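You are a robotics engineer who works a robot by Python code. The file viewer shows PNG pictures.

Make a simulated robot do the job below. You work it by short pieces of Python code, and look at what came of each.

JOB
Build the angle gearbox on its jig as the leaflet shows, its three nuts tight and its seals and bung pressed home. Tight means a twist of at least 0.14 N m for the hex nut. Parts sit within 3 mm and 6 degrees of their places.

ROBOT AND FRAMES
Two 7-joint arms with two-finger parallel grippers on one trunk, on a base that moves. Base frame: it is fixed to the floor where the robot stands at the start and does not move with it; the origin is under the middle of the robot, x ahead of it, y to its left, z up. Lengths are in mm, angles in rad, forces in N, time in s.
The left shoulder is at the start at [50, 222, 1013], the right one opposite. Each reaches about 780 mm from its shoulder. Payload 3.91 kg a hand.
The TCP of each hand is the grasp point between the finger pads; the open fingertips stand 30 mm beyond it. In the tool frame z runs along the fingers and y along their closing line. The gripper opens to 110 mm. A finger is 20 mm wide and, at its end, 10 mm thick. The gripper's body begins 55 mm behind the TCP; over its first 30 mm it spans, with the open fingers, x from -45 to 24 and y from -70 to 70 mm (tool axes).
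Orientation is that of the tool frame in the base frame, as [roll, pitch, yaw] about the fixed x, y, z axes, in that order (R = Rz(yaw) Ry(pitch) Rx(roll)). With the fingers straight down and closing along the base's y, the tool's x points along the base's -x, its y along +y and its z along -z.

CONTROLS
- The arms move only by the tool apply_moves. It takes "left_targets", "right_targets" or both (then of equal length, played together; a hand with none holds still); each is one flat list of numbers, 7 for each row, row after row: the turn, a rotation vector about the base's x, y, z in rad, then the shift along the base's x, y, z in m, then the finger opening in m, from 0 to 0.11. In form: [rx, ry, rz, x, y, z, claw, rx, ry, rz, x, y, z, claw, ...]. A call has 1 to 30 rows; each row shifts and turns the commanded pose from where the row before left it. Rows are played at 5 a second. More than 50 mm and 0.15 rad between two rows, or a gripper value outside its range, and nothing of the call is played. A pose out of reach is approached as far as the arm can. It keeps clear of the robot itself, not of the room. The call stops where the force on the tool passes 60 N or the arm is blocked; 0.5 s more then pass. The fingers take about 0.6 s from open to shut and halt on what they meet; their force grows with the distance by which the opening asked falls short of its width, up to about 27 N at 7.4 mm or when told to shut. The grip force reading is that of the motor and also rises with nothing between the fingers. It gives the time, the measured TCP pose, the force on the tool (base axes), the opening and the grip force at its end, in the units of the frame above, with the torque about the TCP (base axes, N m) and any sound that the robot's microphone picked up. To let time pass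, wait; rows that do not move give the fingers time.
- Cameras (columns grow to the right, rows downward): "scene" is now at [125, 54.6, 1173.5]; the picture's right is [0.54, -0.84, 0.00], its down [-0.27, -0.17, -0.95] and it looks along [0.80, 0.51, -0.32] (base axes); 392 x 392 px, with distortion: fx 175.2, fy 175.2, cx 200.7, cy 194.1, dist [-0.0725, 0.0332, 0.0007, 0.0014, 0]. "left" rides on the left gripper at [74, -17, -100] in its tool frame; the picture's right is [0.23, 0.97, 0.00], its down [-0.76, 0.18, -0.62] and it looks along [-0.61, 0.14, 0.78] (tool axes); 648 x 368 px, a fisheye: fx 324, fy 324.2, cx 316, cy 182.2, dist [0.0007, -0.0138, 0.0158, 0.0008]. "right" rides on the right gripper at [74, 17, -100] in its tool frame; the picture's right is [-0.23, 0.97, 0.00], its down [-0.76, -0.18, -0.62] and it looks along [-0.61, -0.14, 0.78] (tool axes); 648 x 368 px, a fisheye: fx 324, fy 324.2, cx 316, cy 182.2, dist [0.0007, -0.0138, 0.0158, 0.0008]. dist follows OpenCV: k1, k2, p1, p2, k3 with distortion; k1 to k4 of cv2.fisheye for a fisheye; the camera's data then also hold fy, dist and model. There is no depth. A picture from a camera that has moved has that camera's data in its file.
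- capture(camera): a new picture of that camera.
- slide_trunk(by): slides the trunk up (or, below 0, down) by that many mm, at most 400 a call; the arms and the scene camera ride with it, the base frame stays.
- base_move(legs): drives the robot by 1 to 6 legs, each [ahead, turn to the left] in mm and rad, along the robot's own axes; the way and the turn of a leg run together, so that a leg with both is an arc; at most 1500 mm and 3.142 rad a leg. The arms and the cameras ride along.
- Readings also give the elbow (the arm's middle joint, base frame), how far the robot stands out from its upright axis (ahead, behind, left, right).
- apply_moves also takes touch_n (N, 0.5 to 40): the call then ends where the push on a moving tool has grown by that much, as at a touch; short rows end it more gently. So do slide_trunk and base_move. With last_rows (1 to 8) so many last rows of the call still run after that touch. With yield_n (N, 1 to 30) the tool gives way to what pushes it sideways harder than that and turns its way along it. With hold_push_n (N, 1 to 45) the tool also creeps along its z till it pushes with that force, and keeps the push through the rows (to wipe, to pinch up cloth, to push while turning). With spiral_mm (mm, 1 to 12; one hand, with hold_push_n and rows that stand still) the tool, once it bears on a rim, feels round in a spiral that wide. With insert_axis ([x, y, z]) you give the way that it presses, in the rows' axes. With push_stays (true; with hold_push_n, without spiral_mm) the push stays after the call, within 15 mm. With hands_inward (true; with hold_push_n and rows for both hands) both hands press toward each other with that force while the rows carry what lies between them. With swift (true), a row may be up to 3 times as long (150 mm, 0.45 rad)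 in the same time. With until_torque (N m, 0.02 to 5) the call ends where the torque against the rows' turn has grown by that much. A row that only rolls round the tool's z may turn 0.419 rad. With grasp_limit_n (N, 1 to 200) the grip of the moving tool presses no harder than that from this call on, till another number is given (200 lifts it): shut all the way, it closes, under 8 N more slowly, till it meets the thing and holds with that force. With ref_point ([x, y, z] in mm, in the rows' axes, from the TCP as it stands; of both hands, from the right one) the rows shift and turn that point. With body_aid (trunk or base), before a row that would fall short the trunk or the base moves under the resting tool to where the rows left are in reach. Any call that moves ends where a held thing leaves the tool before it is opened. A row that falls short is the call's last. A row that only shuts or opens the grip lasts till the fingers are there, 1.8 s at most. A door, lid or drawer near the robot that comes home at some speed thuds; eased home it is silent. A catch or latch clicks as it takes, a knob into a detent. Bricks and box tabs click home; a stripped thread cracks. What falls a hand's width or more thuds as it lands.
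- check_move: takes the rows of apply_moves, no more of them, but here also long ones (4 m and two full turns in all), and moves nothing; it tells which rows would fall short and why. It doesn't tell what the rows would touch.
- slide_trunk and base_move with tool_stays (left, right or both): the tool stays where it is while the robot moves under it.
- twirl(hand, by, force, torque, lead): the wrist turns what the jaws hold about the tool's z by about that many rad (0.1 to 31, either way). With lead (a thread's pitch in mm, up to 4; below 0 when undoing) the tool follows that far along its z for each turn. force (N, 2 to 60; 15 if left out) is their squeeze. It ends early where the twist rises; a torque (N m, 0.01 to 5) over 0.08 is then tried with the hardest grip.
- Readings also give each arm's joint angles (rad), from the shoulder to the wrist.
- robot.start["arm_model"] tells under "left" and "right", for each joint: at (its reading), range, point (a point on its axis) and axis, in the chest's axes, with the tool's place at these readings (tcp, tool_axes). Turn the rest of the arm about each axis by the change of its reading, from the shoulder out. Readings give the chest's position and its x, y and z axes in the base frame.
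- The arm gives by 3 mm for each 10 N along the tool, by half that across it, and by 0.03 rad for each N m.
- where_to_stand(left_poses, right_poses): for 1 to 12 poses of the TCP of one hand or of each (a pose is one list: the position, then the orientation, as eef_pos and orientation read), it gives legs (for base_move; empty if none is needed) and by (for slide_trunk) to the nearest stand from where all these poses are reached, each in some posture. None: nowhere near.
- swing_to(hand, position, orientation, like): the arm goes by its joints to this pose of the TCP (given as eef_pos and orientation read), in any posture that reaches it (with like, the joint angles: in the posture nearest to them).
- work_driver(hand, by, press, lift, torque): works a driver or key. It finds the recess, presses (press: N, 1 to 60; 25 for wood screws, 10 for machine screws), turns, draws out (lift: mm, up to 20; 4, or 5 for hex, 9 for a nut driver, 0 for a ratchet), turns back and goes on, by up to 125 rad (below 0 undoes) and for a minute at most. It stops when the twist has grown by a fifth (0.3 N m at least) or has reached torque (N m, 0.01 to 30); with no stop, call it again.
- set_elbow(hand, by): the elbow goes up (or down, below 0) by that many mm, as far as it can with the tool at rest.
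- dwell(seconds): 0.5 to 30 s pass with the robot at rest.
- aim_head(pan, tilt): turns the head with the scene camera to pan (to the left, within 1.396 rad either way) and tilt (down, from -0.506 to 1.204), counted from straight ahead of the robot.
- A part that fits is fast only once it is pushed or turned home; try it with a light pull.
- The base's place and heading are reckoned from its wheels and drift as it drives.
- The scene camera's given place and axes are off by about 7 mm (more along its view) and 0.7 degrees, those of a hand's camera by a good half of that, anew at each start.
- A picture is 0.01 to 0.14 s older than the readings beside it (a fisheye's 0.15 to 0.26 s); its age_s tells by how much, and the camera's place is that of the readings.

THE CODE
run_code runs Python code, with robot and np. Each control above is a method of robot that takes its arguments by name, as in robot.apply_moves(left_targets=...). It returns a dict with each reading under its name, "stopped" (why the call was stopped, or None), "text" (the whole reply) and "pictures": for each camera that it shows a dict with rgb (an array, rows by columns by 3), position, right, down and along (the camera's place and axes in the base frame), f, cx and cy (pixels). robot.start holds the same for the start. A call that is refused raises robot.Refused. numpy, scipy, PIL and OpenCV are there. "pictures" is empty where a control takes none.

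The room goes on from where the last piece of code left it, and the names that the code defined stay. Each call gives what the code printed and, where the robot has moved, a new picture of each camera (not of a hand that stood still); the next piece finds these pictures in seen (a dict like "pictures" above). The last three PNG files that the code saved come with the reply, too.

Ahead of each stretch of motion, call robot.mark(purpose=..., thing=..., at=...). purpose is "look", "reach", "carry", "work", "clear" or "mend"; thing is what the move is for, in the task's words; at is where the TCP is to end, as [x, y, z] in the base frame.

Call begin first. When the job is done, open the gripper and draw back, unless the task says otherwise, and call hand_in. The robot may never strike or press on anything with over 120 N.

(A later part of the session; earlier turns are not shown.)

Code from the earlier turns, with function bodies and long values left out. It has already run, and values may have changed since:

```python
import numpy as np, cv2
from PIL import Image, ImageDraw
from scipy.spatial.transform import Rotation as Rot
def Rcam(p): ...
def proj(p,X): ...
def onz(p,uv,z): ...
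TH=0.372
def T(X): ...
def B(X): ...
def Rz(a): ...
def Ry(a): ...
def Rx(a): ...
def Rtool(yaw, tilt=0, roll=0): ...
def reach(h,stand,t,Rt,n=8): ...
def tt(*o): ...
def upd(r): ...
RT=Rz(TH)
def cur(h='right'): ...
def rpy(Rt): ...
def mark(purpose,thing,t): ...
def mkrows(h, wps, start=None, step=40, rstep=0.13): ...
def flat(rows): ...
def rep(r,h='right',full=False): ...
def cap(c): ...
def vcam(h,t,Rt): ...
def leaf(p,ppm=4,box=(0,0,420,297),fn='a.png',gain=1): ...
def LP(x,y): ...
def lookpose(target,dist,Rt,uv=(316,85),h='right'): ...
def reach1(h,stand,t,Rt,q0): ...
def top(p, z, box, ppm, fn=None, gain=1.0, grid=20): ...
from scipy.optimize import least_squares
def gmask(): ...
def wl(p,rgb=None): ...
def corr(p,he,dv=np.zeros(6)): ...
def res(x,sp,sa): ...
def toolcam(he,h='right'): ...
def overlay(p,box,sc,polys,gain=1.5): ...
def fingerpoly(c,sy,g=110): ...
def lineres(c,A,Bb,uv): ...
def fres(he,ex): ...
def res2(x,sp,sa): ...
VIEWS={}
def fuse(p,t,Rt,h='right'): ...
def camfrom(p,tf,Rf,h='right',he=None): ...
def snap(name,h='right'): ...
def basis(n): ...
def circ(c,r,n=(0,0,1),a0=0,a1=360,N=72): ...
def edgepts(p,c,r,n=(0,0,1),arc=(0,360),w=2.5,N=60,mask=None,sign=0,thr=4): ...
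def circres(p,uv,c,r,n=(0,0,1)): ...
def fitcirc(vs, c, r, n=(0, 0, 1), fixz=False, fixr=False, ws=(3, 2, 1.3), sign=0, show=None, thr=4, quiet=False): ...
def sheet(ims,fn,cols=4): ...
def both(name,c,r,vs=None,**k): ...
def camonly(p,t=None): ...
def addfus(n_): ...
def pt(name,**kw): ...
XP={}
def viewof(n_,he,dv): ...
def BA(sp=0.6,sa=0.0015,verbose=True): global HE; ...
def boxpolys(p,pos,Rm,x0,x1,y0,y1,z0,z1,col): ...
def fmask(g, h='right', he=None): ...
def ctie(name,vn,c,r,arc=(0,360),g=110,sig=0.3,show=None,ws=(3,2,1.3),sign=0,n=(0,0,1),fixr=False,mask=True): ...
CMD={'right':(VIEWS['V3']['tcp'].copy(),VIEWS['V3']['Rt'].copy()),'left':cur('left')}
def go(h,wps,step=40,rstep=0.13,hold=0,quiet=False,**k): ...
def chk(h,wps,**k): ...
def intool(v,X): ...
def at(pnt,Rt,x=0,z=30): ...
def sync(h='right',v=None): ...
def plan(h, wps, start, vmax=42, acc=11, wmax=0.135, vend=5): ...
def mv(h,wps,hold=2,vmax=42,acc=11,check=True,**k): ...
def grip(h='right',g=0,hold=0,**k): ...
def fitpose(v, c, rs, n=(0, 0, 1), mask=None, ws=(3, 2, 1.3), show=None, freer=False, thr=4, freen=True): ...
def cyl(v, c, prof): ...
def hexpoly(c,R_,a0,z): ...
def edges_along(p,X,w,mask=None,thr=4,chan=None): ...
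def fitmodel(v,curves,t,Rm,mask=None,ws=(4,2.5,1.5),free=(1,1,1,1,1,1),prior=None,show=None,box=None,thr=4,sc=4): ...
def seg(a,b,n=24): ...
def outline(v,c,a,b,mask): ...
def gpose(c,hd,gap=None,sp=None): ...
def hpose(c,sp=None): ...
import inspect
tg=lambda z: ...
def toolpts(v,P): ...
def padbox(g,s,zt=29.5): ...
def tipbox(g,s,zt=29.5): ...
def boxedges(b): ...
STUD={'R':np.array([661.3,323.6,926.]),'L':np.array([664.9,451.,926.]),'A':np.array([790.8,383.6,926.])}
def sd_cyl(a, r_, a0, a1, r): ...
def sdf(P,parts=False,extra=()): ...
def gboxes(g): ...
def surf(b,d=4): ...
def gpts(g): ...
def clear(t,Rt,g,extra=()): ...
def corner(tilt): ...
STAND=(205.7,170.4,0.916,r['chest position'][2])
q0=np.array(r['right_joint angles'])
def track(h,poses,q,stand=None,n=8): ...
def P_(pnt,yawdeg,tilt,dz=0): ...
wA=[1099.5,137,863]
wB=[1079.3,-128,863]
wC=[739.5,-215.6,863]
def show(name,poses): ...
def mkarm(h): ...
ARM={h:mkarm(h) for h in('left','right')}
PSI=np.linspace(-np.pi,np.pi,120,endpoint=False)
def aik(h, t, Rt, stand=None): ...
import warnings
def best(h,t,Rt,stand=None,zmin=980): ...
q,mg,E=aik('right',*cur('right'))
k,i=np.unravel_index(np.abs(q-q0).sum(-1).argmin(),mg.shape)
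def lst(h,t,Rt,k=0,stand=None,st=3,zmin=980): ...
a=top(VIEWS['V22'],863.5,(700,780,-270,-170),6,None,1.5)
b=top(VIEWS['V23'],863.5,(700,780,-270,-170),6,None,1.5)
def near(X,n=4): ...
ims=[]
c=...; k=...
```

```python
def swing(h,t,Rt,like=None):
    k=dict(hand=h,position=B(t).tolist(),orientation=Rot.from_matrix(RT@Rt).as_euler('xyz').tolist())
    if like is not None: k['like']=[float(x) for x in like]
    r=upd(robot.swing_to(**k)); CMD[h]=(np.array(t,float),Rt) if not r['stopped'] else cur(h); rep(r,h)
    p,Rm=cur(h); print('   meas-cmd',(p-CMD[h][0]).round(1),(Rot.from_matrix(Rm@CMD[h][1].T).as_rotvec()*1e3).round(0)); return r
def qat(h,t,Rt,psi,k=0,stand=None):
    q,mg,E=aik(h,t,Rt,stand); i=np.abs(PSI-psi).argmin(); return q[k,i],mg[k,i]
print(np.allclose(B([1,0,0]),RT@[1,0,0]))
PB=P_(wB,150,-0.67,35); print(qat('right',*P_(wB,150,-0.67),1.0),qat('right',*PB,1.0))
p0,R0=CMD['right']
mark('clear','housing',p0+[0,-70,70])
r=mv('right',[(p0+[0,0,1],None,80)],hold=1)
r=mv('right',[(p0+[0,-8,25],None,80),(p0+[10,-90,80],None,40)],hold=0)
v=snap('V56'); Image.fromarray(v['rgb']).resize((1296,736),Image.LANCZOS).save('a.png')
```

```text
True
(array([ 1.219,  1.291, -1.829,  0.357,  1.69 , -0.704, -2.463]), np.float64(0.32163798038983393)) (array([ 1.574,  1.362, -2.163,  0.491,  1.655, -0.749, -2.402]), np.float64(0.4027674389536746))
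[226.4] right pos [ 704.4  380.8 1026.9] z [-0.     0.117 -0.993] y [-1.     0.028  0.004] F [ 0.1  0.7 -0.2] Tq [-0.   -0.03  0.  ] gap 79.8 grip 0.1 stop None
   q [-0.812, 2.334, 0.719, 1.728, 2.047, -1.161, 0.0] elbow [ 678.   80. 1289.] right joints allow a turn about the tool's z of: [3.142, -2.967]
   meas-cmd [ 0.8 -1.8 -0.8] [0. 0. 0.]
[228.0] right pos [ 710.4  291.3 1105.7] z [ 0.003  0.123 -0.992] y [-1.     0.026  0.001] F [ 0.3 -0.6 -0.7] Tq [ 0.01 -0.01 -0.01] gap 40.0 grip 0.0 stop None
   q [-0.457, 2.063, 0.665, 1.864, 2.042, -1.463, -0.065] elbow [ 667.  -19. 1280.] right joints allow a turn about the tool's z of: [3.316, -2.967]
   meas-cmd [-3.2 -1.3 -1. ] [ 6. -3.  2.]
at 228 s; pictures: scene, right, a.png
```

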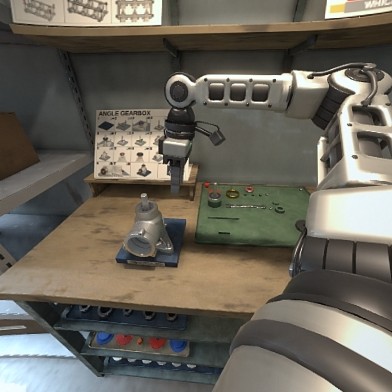

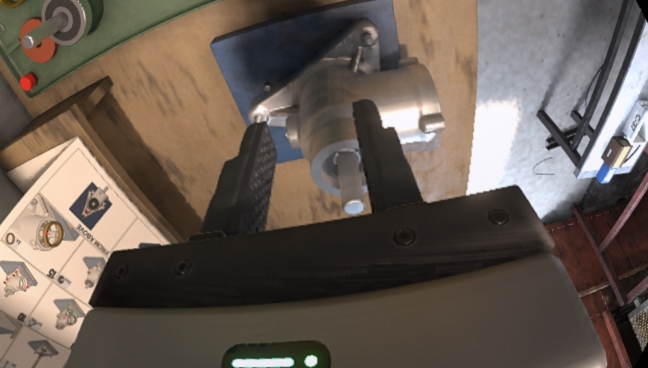

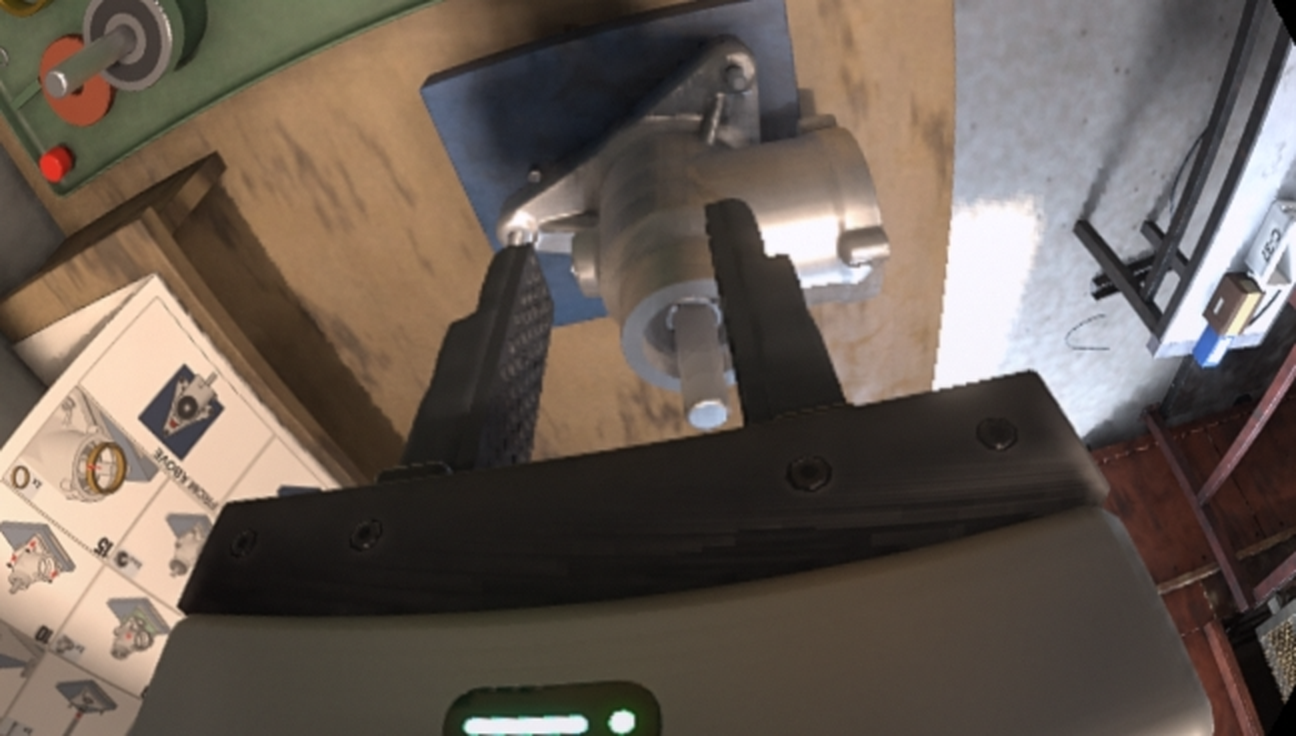

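```python
def afk(h,q,stand=None):
    su,sv,hd,cz=stand or STAND; s=1 if h=='left' else -1; Rc=Rz(hd); S=np.array([su,sv,cz])+Rc@np.array([50,s*222.2,0])
    Rs=Rc@Ry(-q[0])@Rx(s*q[1])@Rz(s*q[2]); E=S+Rs@[20,0,-297.6]; R4=Rs@Ry(-q[3]); W=E+R4@[-20,0,-288.]; Rt=R4@Rz(s*q[4])@Ry(-q[5])@Rz(s*q[6])@np.diag([-1,1,-1.])
    return W+Rt[:,2]*190,Rt,E,W
def setstand(r):
    global STAND
    x,y,hd=r['robot x, y, heading']; c=T(r['chest position']); ax=np.array(r['chest axes'])[0]; STAND=(c[0],c[1],np.arctan2(ax[1],ax[0])-TH,c[2]); return STAND
print(setstand(r)); qn=np.array(r['right_joint angles'])
PB=P_(wB,150,-0.67,110)
for psi in(0.9,1.1,1.3):
    q1,m=qat('right',*PB,psi); print(psi,q1.round(2),m)
    for s in np.linspace(0,1,7):
        t,Rt,E,W=afk('right',qn+(q1-qn)*s); print('   ',(t+Rt[:,2]*30).round(0),Rt[:,2].round(2),E.round(0))
```

```text
(np.float64(206.39643452572463), np.float64(171.61739951143727), np.float64(0.917090181144875), np.float64(1153.0))
0.9 [ 2.35  1.32 -3.    0.59  1.8  -0.82 -2.43] -0.432749971801055
    [ 710.  296. 1076.] [ 0.    0.12 -0.99] [ 666.  -15. 1282.]
    [ 831.  209. 1065.] [ 0.08  0.24 -0.97] [ 645.  -78. 1261.]
    [ 904.  115. 1002.] [ 0.13  0.3  -0.95] [ 636. -112. 1216.]
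    [939.  56. 913.] [ 0.14  0.28 -0.95] [ 644. -112. 1170.]
    [969.  19. 850.] [ 0.18  0.17 -0.97] [ 661.  -89. 1146.]
    [1024.  -34.  863.] [ 0.33 -0.04 -0.94] [ 679.  -60. 1155.]
    [1086. -132.  979.] [ 0.54 -0.31 -0.78] [ 683.  -44. 1193.]
1.1 [ 2.28  1.38 -2.73  0.59  1.6  -0.89 -2.42] -0.15966940967584975
    [ 710.  296. 1076.] [ 0.    0.12 -0.99] [ 666.  -15. 1282.]
    [ 836.  211. 1078.] [ 0.13  0.23 -0.96] [ 644.  -76. 1265.]
    [ 917.  112. 1030.] [ 0.2   0.27 -0.94] [ 635. -111. 1223.]
    [960.  41. 951.] [ 0.24  0.24 -0.94] [ 640. -116. 1178.]
    [991.  -1. 889.] [ 0.27  0.13 -0.95] [ 656.  -98. 1151.]
    [1036.  -49.  890.] [ 0.38 -0.06 -0.92] [ 673.  -70. 1152.]
    [1086. -132.  979.] [ 0.54 -0.31 -0.78] [ 681.  -51. 1182.]
1.3 [ 2.08  1.42 -2.32  0.59  1.4  -0.95 -2.42] 0.24105111772079413
    [ 710.  296. 1076.] [ 0.    0.12 -0.99] [ 666.  -15. 1282.]
    [ 839.  218. 1089.] [ 0.17  0.23 -0.96] [ 645.  -72. 1267.]
    [ 928.  115. 1060.] [ 0.28  0.25 -0.93] [ 635. -108. 1230.]
    [979.  32. 996.] [ 0.33  0.19 -0.92] [ 637. -117. 1188.]
    [1012.  -22.  935.] [ 0.37  0.08 -0.93] [ 651. -104. 1158.]
    [1048.  -67.  921.] [ 0.43 -0.09 -0.9 ] [ 668.  -79. 1151.]
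    [1086. -132.  979.] [ 0.54 -0.31 -0.78] [ 680.  -56. 1169.]
at 228 s; pictures: none, as the robot has not moved
```

```python
PB=P_(wB,150,-0.67,35); mid=P_([900,60,1040],120,-0.3)
print(chk('right',[(*mid,30),(*PB,26),(*P_(wB,150,-0.67,-2),26)]))
for psi in(1.3,1.5,1.7,1.9,2.1):
    PB2=P_(wB,150,-0.67,110)
    q1,m=qat('right',*PB2,psi); tr=np.array([afk('right',qn+(q1-qn)*s)[0] for s in np.linspace(0,1,9)]); print(psi,q1.round(2),round(m,2),tr.round(0).tolist())
```

```text
17 rows: right hand would fall short: row 16, 17 (row 16: joint 1 at its end (1 is at the shoulder); short by 6.0 mm and 0.017 rad; another posture of the arm reaches the last pose; with body_aid the robot looks for a place from which the rows are in reach)
False
1.3 [ 2.08  1.42 -2.32  0.59  1.4  -0.95 -2.42] 0.24 [[710.0, 292.0, 1106.0], [806.0, 235.0, 1119.0], [882.0, 159.0, 1109.0], [935.0, 84.0, 1074.0], [969.0, 26.0, 1023.0], [993.0, -14.0, 975.0], [1017.0, -44.0, 948.0], [1044.0, -77.0, 954.0], [1070.0, -123.0, 1002.0]]
1.5 [ 1.67  1.45 -1.72  0.59  1.21 -1.01 -2.44] 0.55 [[710.0, 292.0, 1106.0], [805.0, 245.0, 1125.0], [884.0, 175.0, 1127.0], [943.0, 99.0, 1108.0], [983.0, 32.0, 1071.0], [1011.0, -21.0, 1029.0], [1032.0, -60.0, 996.0], [1051.0, -91.0, 984.0], [1070.0, -123.0, 1002.0]]
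1.7 [ 1.31  1.45 -1.21  0.59  1.07 -1.05 -2.47] 0.54 [[710.0, 292.0, 1106.0], [804.0, 253.0, 1128.0], [884.0, 190.0, 1138.0], [947.0, 117.0, 1129.0], [992.0, 46.0, 1103.0], [1022.0, -14.0, 1067.0], [1042.0, -61.0, 1031.0], [1057.0, -95.0, 1007.0], [1070.0, -123.0, 1002.0]]
1.9 [ 0.97  1.41 -0.67  0.59  0.89 -1.1  -2.5 ] 0.5 [[710.0, 292.0, 1106.0], [803.0, 261.0, 1133.0], [885.0, 204.0, 1151.0], [950.0, 134.0, 1151.0], [999.0, 61.0, 1134.0], [1032.0, -5.0, 1103.0], [1052.0, -58.0, 1065.0], [1063.0, -97.0, 1028.0], [1070.0, -123.0, 1002.0]]
2.1 [ 0.81  1.36 -0.32  0.59  0.71 -1.14 -2.55] 0.45 [[710.0, 292.0, 1106.0], [804.0, 264.0, 1140.0], [887.0, 210.0, 1164.0], [955.0, 139.0, 1171.0], [1005.0, 64.0, 1159.0], [1038.0, -5.0, 1129.0], [1058.0, -61.0, 1087.0], [1067.0, -100.0, 1042.0], [1070.0, -123.0, 1002.0]]
at 228 s; pictures: scene
```

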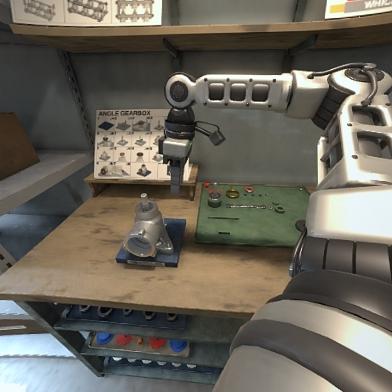

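```python
PB=P_(wB,150,-0.67,60); q1,m=qat('right',*PB,1.75); print(q1.round(2),m)
print(np.array([afk('right',qn+(q1-qn)*s)[0] for s in np.linspace(0,1,9)]).round(0).tolist())
mark('reach','washer',P_(wB,150,-0.67)[0])
r=swing('right',*PB,like=q1); setstand(r)
v=snap('V57')
X=np.array([1079.3,-128,864.6])
a=overlay(v,(220,60,420,220),5,[(proj(v,B(circ(X,8))),'red')],1.5); a.save('a.png')
```

```text
[ 0.82  1.38 -0.7   0.55  0.99 -0.97 -2.46] 0.51346559696106
[[710.0, 292.0, 1106.0], [803.0, 262.0, 1126.0], [886.0, 208.0, 1134.0], [954.0, 139.0, 1127.0], [1003.0, 67.0, 1102.0], [1036.0, 1.0, 1064.0], [1055.0, -54.0, 1021.0], [1065.0, -95.0, 981.0], [1070.0, -123.0, 952.0]]
[231.1] right pos [1069.1 -121.9  951.5] z [ 0.538 -0.307 -0.785] y [-0.498 -0.867 -0.002] F [-0.4 -0.3  0.2] Tq [-0.    0.02  0.03] gap 40.0 grip 0.2 stop None
   q [0.764, 1.374, -0.597, 0.555, 0.946, -0.988, -2.463] elbow [ 680.  -54. 1116.] 
   meas-cmd [-1.1  0.8 -0.8] [3. 1. 2.]
at 231 s; pictures: scene, right, a.png
```

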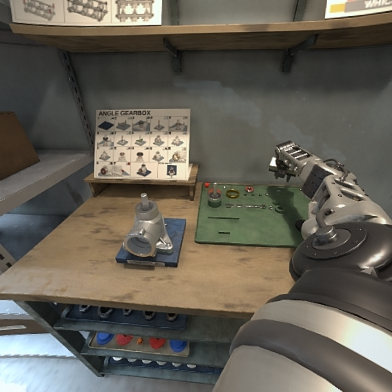

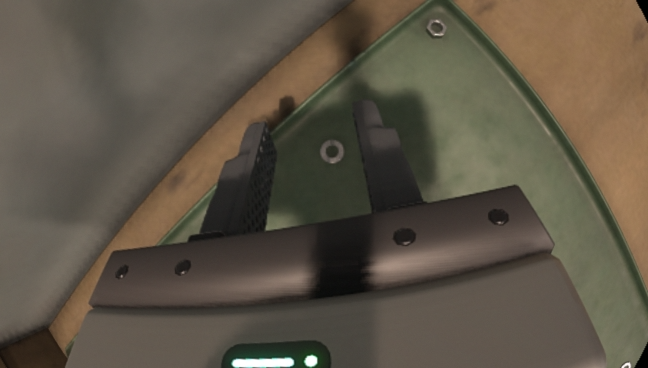

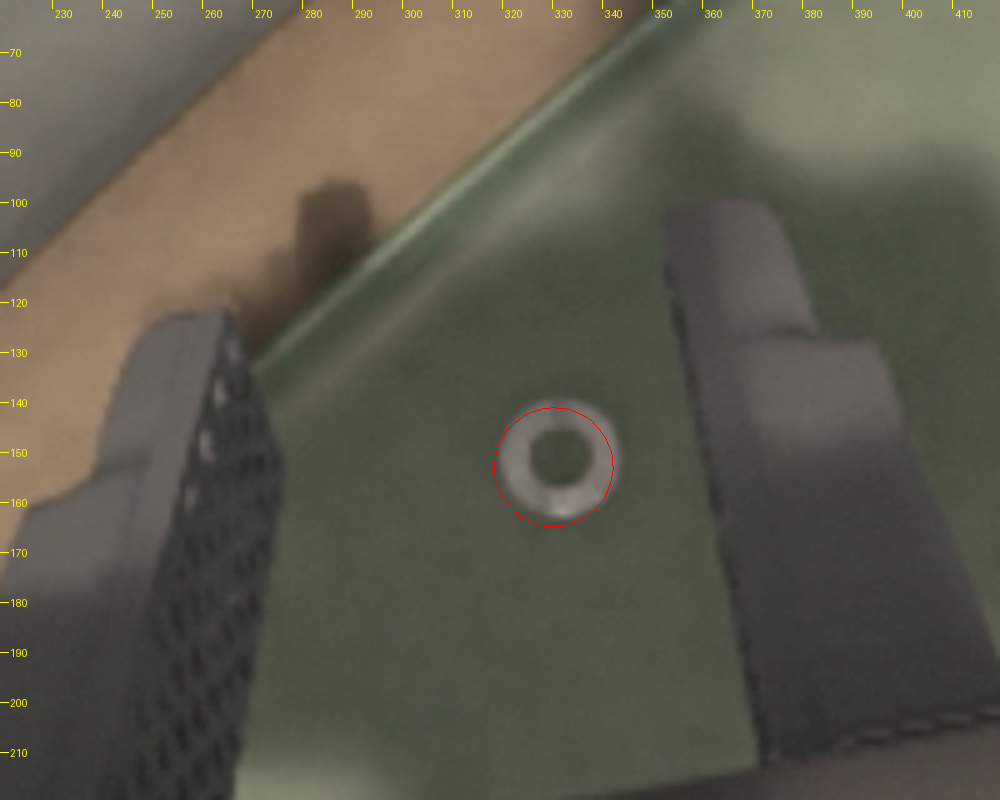

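```python
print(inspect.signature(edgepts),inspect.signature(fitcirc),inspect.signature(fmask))
def fitring(v,c,rs,mask=None,ws=(3,2,1.3),thr=3,fixz=True,show=None):
    c=np.array(c,float); n=np.array([0,0,1.])
    for w in ws:
        E=[edgepts(v,c+n*q[1],q[0],n,q[2],w,mask=mask,sign=q[3],thr=thr,N=48) for q in rs]
        def fn(x): return np.concatenate([circres(v,e,c+[x[0],x[1],q[1]],q[0]+x[2+i],n) for i,(q,e) in enumerate(zip(rs,E)) if len(e)]+[x[2:]*2])
        f=least_squares(fn,np.zeros(2+len(rs)),loss='cauchy',f_scale=0.3); c=c+[f.x[0],f.x[1],0]
    print('  ring',c.round(2),'dr',f.x[2:].round(2),[len(e) for e in E],'res %.2f'%np.median(np.abs(f.fun)))
    if show is not None:
        uvs=[proj(v,B(circ(c+n*q[1],q[0],n,*q[2]))) for q in rs]; uv=np.concatenate(uvs); m=(uv.max(0)+uv.min(0))/2; h=int(np.abs(uv-m).max()+14); box=(int(m[0])-h,int(m[1])-h,int(m[0])+h,int(m[1])+h)
        sc=600/(2*h); im=overlay(v,box,sc,[(u,'red') for u in uvs],1.5); d=ImageDraw.Draw(im)
        for e in E:
            for x,y in e: X=(x-box[0]+.5)*sc;Y=(y-box[1]+.5)*sc; d.ellipse([X-1,Y-1,X+1,Y+1],fill='cyan')
        show.append(im)
    return c
def oz(v,uv,z): return T(np.array(onz(v,uv,z)).reshape(-1,3)[0])
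WR=[(8,0,(0,360),0),(4.2,0,(0,360),0)]
sh=[]; cw=fitring(v,oz(v,(331.7,151),864.6),WR,show=sh)
pl=[(toolpts(v,padbox(40,s)),'red') for s in(-1,1)]
sh.append(overlay(v,(240,105,300,165),10,pl,2)); sh.append(overlay(v,(330,90,390,150),10,pl,2))
cn=oz(v,(436,29),869.5); print('nutC',cn)
sh.append(top(v,869.5,(cn[0]-15,cn[0]+15,cn[1]-15,cn[1]+15),20,None,1.3,5))
sheet(sh,'a.png',2); print(v['tcp']-CMD['right'][0])
```

```text
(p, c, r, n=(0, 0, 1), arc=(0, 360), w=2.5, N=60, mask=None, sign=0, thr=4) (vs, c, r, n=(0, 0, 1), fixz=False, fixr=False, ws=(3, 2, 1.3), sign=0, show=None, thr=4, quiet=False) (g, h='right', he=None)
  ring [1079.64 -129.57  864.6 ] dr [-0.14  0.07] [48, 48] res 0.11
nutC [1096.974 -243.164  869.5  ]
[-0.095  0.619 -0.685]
at 231 s; pictures: a.png
```

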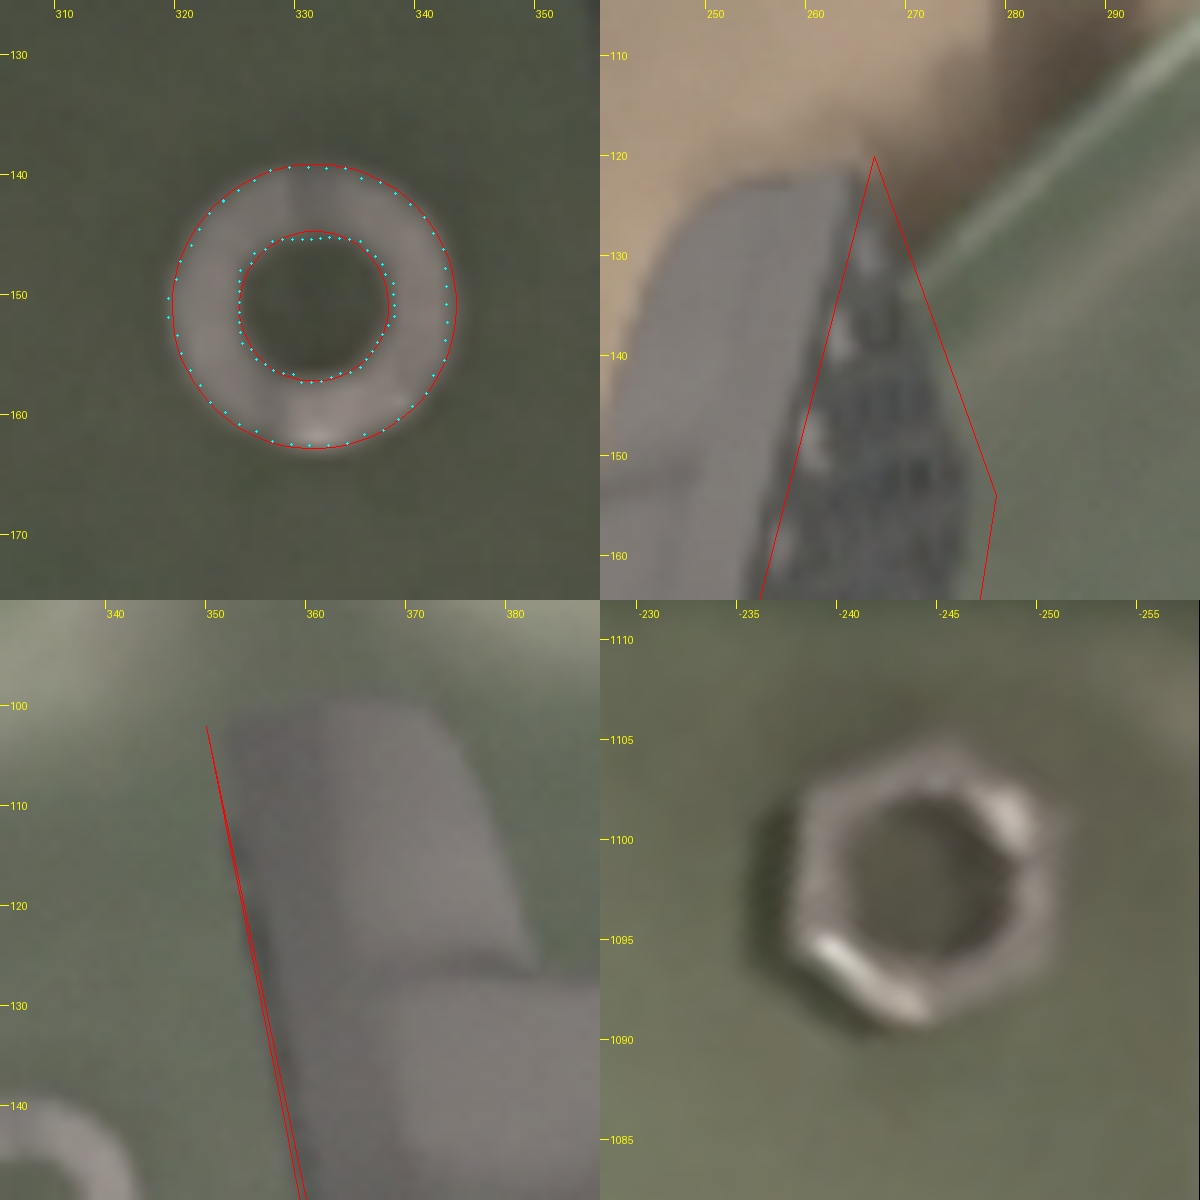

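```python
XP['nutC']=np.array([1097.6,-244.3,869.5])
def fwd(Rt): d=Rt[:,2].copy(); d[2]=0; return d/np.linalg.norm(d)
Rw=CMD['right'][1]; off=v['tcp']-CMD['right'][0]
tgt=at(np.r_[cw[:2],863]-0.6*fwd(Rw),Rw,-10,29.5)
r=mv('right',[(tgt+[0,0,7]-off,None,25)],hold=2,vmax=25,acc=8)
v=snap('V58'); sh=[]
cw2=fitring(v,cw,WR,show=sh)
cr=v['tcp']+v['Rt']@[-10,0,29.5]; print('corner',cr,'washer-corner',cw2-cr,'fwd',(cw2-cr)@fwd(Rw),'lat',(cw2-cr)@Rw[:,1])
sh.append(overlay(v,(270,100,350,180),7.5,[(toolpts(v,padbox(25,s)),'red') for s in(-1,1)],2)); sheet(sh,'a.png',2)
```

```text
[232.8] right pos [1069.6 -124.2  899.4] z [ 0.537 -0.308 -0.785] y [-0.5   -0.866 -0.002] F [0.5 1.  0.3] Tq [-0.01  0.02  0.01] gap 24.8 grip 0.0 stop None
   q [0.731, 1.279, -0.593, 0.417, 0.953, -0.864, -2.494] elbow [ 687.  -35. 1093.] right_mean force: [0.09, 0.04, -0.13] | right joints allow a turn about the tool's z of: [5.585, -0.524]
   meas-cmd [-0.5  0.5 -0.6] [3. 1. 0.]
  ring [1079.86 -130.74  864.6 ] dr [0.03 0.1 ] [11, 17] res 0.20
corner [1078.211 -129.19   870.488] washer-corner [ 1.645 -1.546 -5.888] fwd 2.197170662325671 lat 0.5160896401911411
at 233 s; pictures: scene, right, a.png
```

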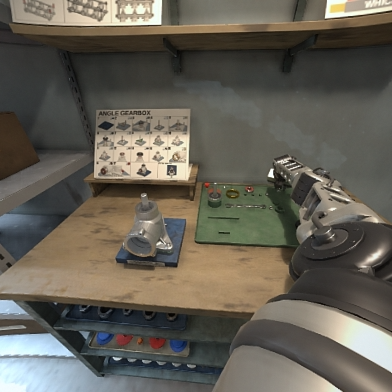

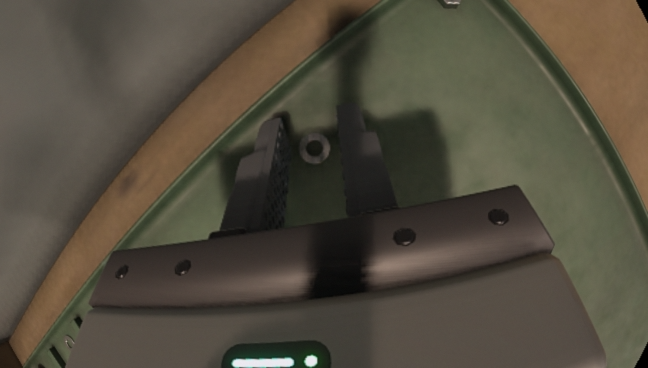

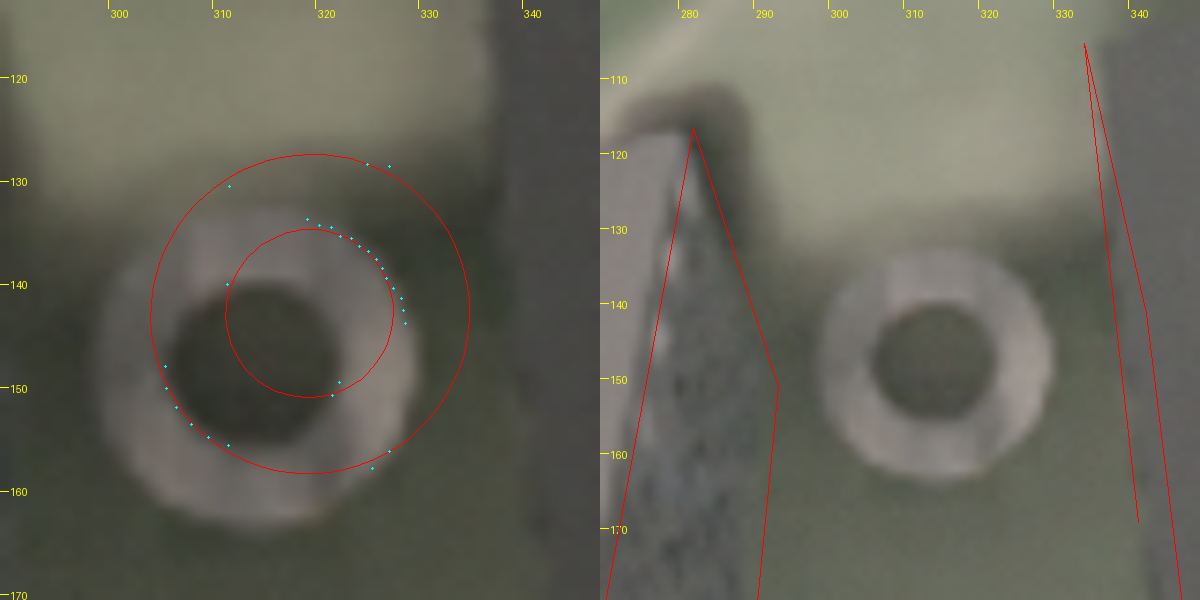

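```python
v=snap('V58b'); sh=[]
cw2=fitring(v,oz(v,(314.2,147.8),864.6),WR,show=sh,ws=(2,1.5,1.3))
def relc(v,c,x=-10):
    cr=v['tcp']+v['Rt']@[x,0,29.5]; f=fwd(v['Rt']); y=v['Rt'][:,1]; print('corner',cr.round(2),'fwd %.2f lat %.2f dz %.2f'%((c-cr)@f,(c-cr)@y,(c-cr)[2])); return c-cr
d=relc(v,cw2); print(v['age_s'],VIEWS['V57']['age_s']); sheet(sh,'a.png')
```

```text
ring [1079.65 -126.96  864.6 ] dr [-0.04  0.11] [46, 48] res 0.19
corner [1078.21 -129.19  870.49] fwd 0.14 lat -2.64 dz -5.89
0.211 0.225
at 233 s; pictures: a.png
```

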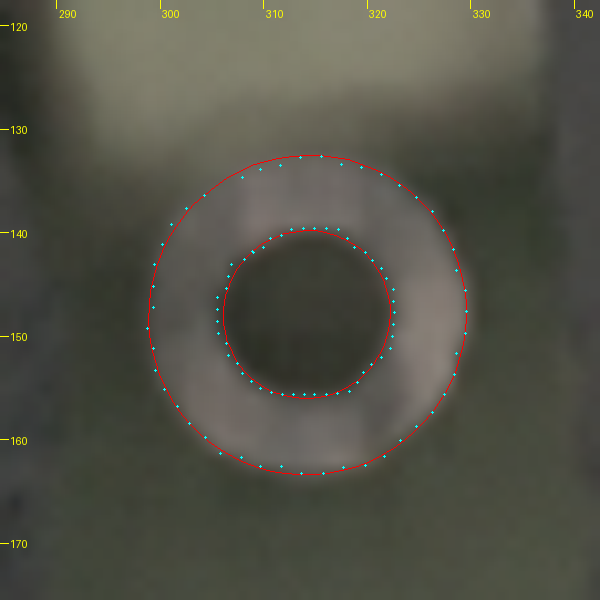

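```python
p0,R0=CMD['right']; dd=np.r_[d[:2],0]-0.5*fwd(R0)
r=go('right',[(p0+dd+[0,0,-3],None,25),(p0+dd+[0,0,-10],None,25)],step=2.5,touch_n=2.5)
v=snap('V59'); cw3=fitring(v,cw2,WR,ws=(3,2,1.3),show=sh); d=relc(v,cw3); print(CMD['right'][0]-(p0+dd), v['tcp']-CMD['right'][0])
```

```text
[234.4] right pos [1071.3 -121.4  894. ] z [ 0.538 -0.307 -0.785] y [-0.498 -0.867 -0.002] F [-1.  -0.   0.2] Tq [ 0.01  0.01 -0.02] gap 24.8 grip 0.0 stop stopped in row 5 (right hand): the force on the tool changed by as much as was asked; the commanded pose now lies on the row's line, as far along as the tool got
   q [0.782, 1.246, -0.6, 0.358, 0.925, -0.846, -2.522] elbow [ 685.  -24. 1089.] right joints allow a turn about the tool's z of: [5.585, -0.524] | stopped in row 5 (right hand): the force on the tool changed by as much as was asked; the commanded pose now lies on the row's line, as far along as the tool got
   meas-cmd [0. 0. 0.] [0. 0. 0.]
  ring [1079.86 -127.07  864.6 ] dr [-0.05  0.04] [47, 48] res 0.21
corner [1080.36 -126.19  863.89] fwd -0.00 lat 1.02 dz 0.71
[ 0.199  0.75  -6.018] [-0.034  0.384 -0.758]
at 234 s; pictures: scene, right
```

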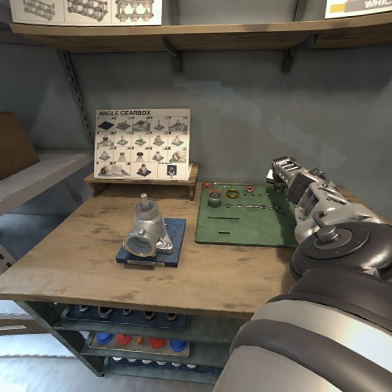

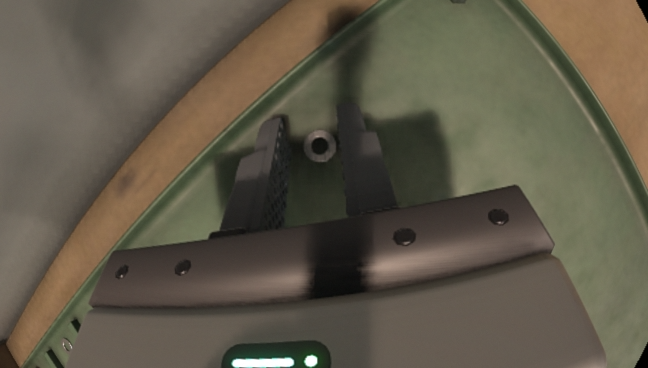

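```python
p0,R0=CMD['right']
r=go('right',[(p0+[0,0,-1.0]+0.6*R0[:,1]-0.3*fwd(R0),None,21)],hold=1)
r=go('right',[(None,None,12)],hold=2)
p0,R0=CMD['right']
mark('carry','washer',P_(STUD['L'],118,-0.67)[0])
r=mv('right',[(p0+[-3,2,25],None,12)],hold=2,vmax=20,acc=6)
v=snap('V60'); 
overlay(v,(270,100,350,180),10,[(toolpts(v,padbox(r['right_finger_gap'],s)),'red') for s in(-1,1)],1.6).save('a.png')
```

```text
[235.0] right pos [1072.1 -122.8  894. ] z [ 0.537 -0.309 -0.785] y [-0.499 -0.867 -0.   ] F [ 0.7 -0.4  3.4] Tq [-0.07  0.03  0.02] gap 20.9 grip 0.1 stop None
   q [0.78, 1.246, -0.599, 0.356, 0.927, -0.845, -2.524] elbow [ 685.  -24. 1089.] right joints allow a turn about the tool's z of: [5.585, -0.524]
   meas-cmd [ 1.3 -1.   1. ] [-1.  1. -1.]
[235.7] right pos [1071.9 -122.6  894. ] z [ 0.538 -0.309 -0.784] y [-0.498 -0.867 -0.   ] F [-1.2  0.5  3. ] Tq [-0.02 -0.02 -0.01] gap 12.3 grip 0.1 stop None
   q [0.775, 1.248, -0.599, 0.361, 0.929, -0.845, -2.52] elbow [ 686.  -26. 1089.] right_mean force: [-0.6, -0.16, 2.75] | right joints allow a turn about the tool's z of: [5.585, -0.524]
   meas-cmd [ 1.2 -0.8  1. ] [-2. -0. -0.]
[236.8] right pos [1067.8 -121.4  917.4] z [ 0.537 -0.309 -0.785] y [-0.499 -0.867  0.   ] F [ 0.8  0.1 -1. ] Tq [ 0.01 -0.    0.  ] gap 12.3 grip 0.1 stop None
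   q [0.672, 1.335, -0.581, 0.525, 0.972, -0.913, -2.435] elbow [ 681.  -49. 1099.] right_mean force: [0.03, -0.17, 0.36] | right joints allow a turn about the tool's z of: [5.585, -0.524]
   meas-cmd [ 0.  -1.6 -0.6] [-2.  1. -1.]
at 237 s; pictures: scene, right, a.png
```

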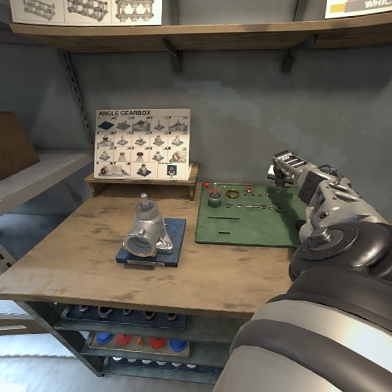

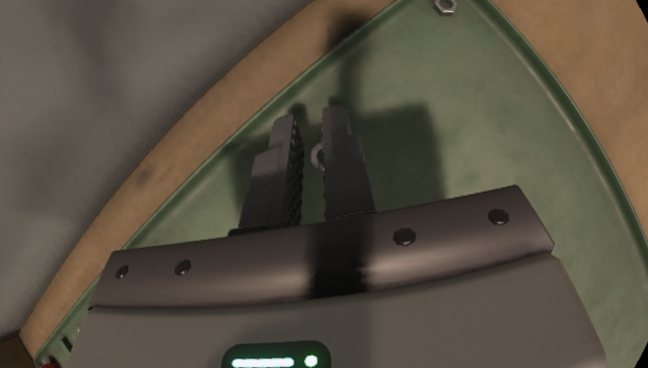

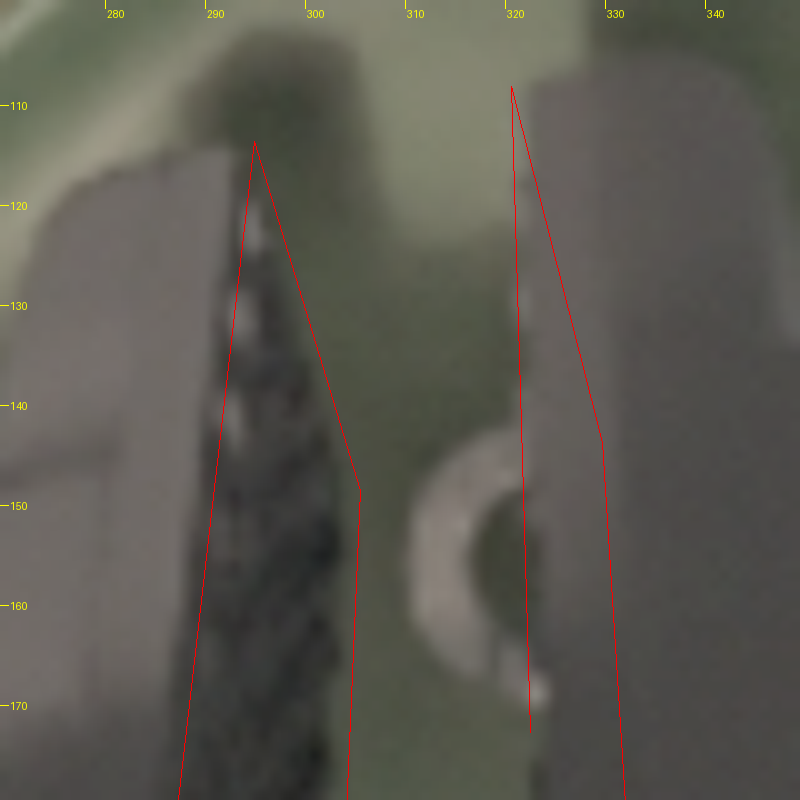

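```python
sh=[]; v=VIEWS['V60']
c0=oz(v,(324,156),864.6); print(c0)
c4=fitring(v,c0,WR,mask=fmask(13),show=sh,ws=(2,1.5,1.3)); print('moved',c4-cw3,(c4-cw3)@fwd(R0),(c4-cw3)@R0[:,1])
v=VIEWS['V59']; sh.append(overlay(v,(270,100,350,180),7.5,[(toolpts(v,padbox(25,s)),'red') for s in(-1,1)],2.2)); sheet(sh,'a.png',2)
print(r['text'])
```

```text
[1073.805 -124.547  864.6  ]
  ring [1073.99 -124.66  864.6 ] dr [-0.05  0.17] [17, 6] res 0.11
moved [-5.862  2.404  0.   ] -6.282412869016044 0.8352668664403993
clock: 236.8
left_eef_pos: [-122.4, 547.5, 1333.8]
left_orientation: [-3.141, 0.0, -1.852]
left_wrist_force: [0.5, 0.1, -0.2]
left_mean force: [-0.52, -0.36, -0.08]
left_wrist_torque: [-0.01, -0.03, -0.01]
left_finger_gap: 109.8
left_grip_force: 0.1
left_joint angles: [0.36, 2.536, 0.236, 1.646, 2.646, -1.99, 0.26]
left_elbow: [-244.5, 325.0, 1390.8]
right_eef_pos: [1038.9, 275.0, 917.4]
right_orientation: [3.141, -0.668, -0.15]
right_wrist_force: [0.7, 0.4, -1.0]
right_mean force: [0.03, -0.17, 0.36]
right_wrist_torque: [0.01, 0.0, 0.0]
right_finger_gap: 12.3
right_grip_force: 0.1
right_joint angles: [0.672, 1.335, -0.581, 0.525, 0.972, -0.913, -2.435]
right_elbow: [652.1, 202.3, 1098.6]
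right joints allow a turn about the tool's z of: [5.585, -0.524]
trunk travel left (down, up): [-394.0, 88.0]
robot x, y, heading: [130.4, 232.8, 1.288]
stands out: [345.0, 293.0, 456.0, 889.0]
chest position: [131.4, 235.1, 1152.3]
chest axes: [[0.278, 0.9606, 0.0], [-0.9606, 0.278, 0.0], [0.0, 0.0, 1.0]]
head pan, tilt: [-0.852, 0.55]
at 237 s; pictures: a.png
```

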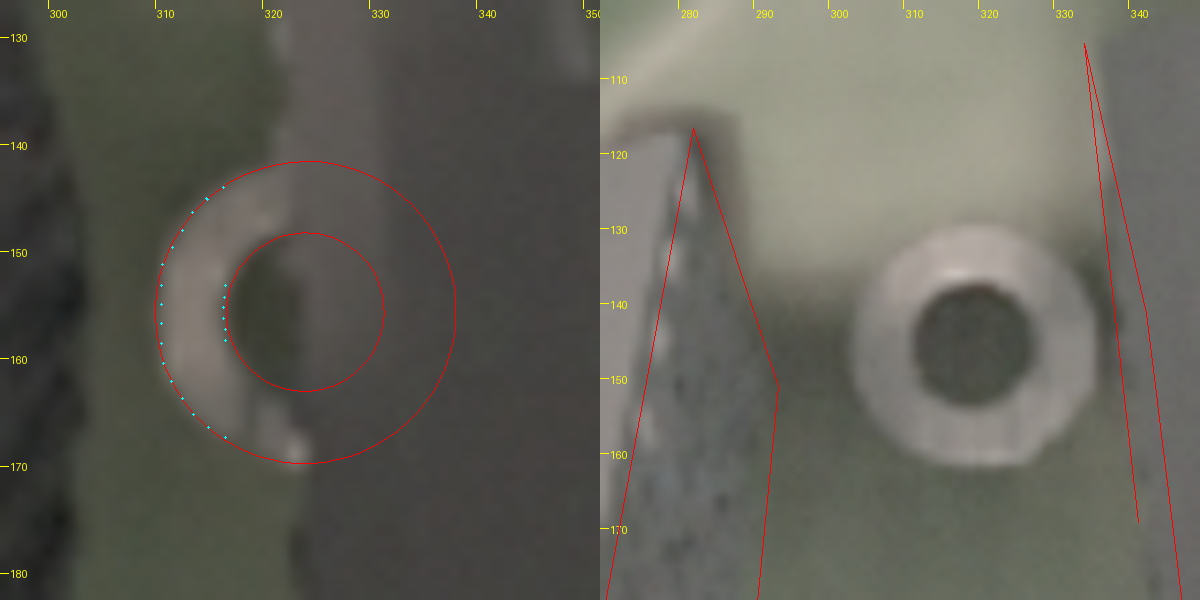

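```python
v=VIEWS['V60']; p0,R0=CMD['right']; off=v['tcp']-p0
tgt=at(np.r_[c4[:2],863.9]-1.5*fwd(R0),R0,-10,29.5)
mark('mend','washer',tgt)
r=mv('right',[(tgt+[0,0,4]-off,None,22)],hold=2,vmax=15,acc=6)
v=snap('V61'); sh=[]
c5=fitring(v,c4,WR,mask=fmask(22),show=sh,ws=(4,3,2,1.3)); d=relc(v,c5); sheet(sh,'a.png')
```

```text
[238.2] right pos [1064.8 -119.1  896.7] z [ 0.539 -0.309 -0.783] y [-0.499 -0.867 -0.001] F [-0.3 -0.2  0.5] Tq [-0.   -0.03  0.03] gap 21.7 grip 0.1 stop None
   q [0.588, 1.33, -0.581, 0.55, 1.002, -0.871, -2.384] elbow [ 675.  -52. 1096.] right_mean force: [-0.11, 0.0, 0.01] | right joints allow a turn about the tool's z of: [5.585, -0.524]
   meas-cmd [ 1.2 -1.8 -1.4] [-2. -2. -1.]
  ring [1074.71 -124.04  864.6 ] dr [-0.16  0.11] [38, 48] res 0.20
corner [1073.39 -123.9   866.71] fwd 1.22 lat -0.53 dz -2.11
at 238 s; pictures: scene, right, a.png
```

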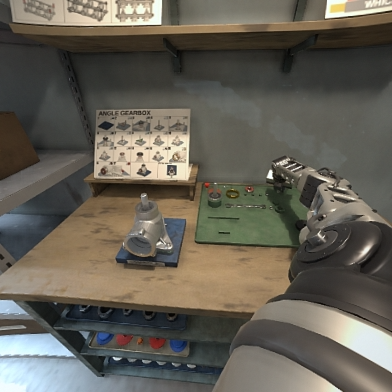

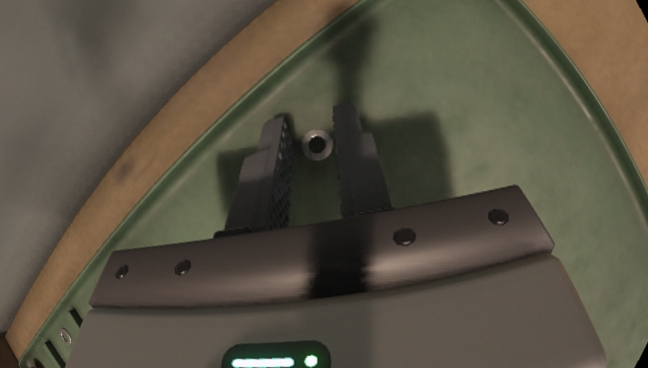

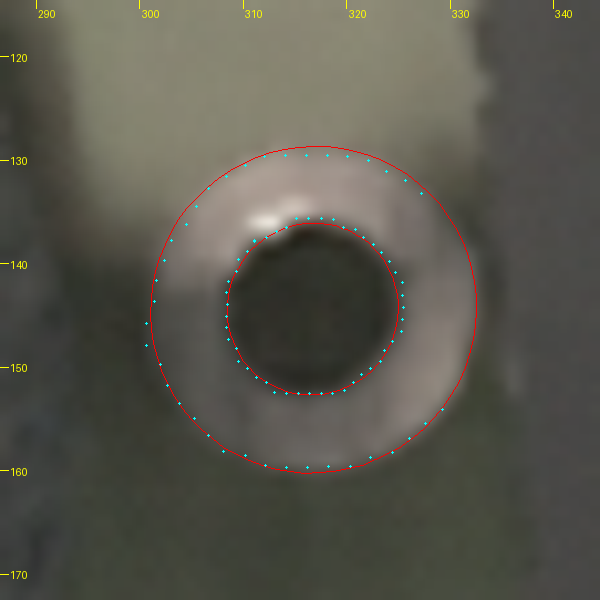

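```python
p0,R0=CMD['right']
r=go('right',[(p0+[0,0,-4.3]-0.4*R0[:,1]-0.1*fwd(R0),None,22)],step=2.2,hold=3)
v=snap('V62'); sh=[]
c6=fitring(v,c5,WR,mask=fmask(22),show=sh,ws=(3,2,1.3)); d=relc(v,c6)
sh.append(overlay(v,(270,100,350,180),7.5,[(toolpts(v,padbox(22,s)),'red') for s in(-1,1)],2.2)); sheet(sh,'a.png',2)
```

```text
[239.3] right pos [1064.  -117.6  894.3] z [ 0.541 -0.307 -0.783] y [-0.496 -0.868 -0.002] F [0.3 0.5 2.9] Tq [-0.03 -0.01  0.  ] gap 21.6 grip 0.0 stop None
   q [0.588, 1.323, -0.583, 0.545, 0.997, -0.866, -2.381] elbow [ 674.  -49. 1091.] right_mean force: [0.05, 0.43, 2.14] | right joints allow a turn about the tool's z of: [5.585, -0.524]
   meas-cmd [ 0.3 -0.7  0.5] [-1. -3.  2.]
  ring [1074.3  -123.99  864.6 ] dr [-0.07  0.07] [36, 48] res 0.16
corner [1072.76 -122.58  864.82] fwd 2.04 lat 0.45 dz -0.22
at 239 s; pictures: scene, a.png
```

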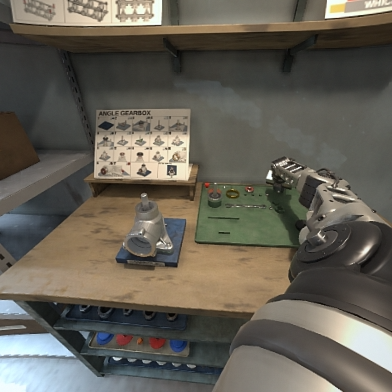

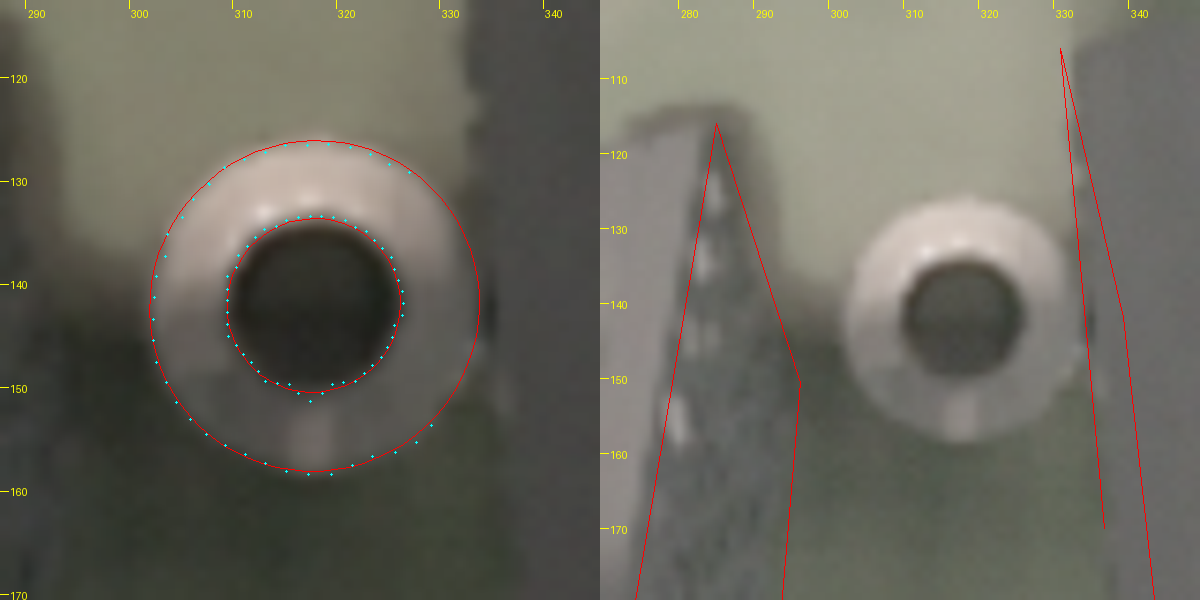

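```python
p0,R0=CMD['right']
r=go('right',[(p0+[0,0,-0.4]+0.3*R0[:,1]+0.7*fwd(R0),None,22)],hold=1,quiet=True)
r=go('right',[(None,None,0)],hold=0,grasp_limit_n=7)
v=snap('V63'); 
overlay(v,(270,100,350,180),10,[(toolpts(v,padbox(r['right_finger_gap'],s)),'red') for s in(-1,1)],1.8).save('a.png')
```

```text
[240.8] right pos [1064.3 -117.8  894.2] z [ 0.542 -0.312 -0.781] y [-0.499 -0.867 -0.   ] F [0.  0.6 4.5] Tq [0.   0.01 0.04] gap 15.5 grip 5.5 stop None
   q [0.588, 1.321, -0.585, 0.545, 0.991, -0.862, -2.374] elbow [ 674.  -49. 1091.] right_mean force: [-0.31, -0.27, 3.37] | right joints allow a turn about the tool's z of: [5.585, -0.524]
   meas-cmd [ 0.  -0.3  0.8] [-5. -5. -1.]
at 241 s; pictures: scene, right, a.png
```

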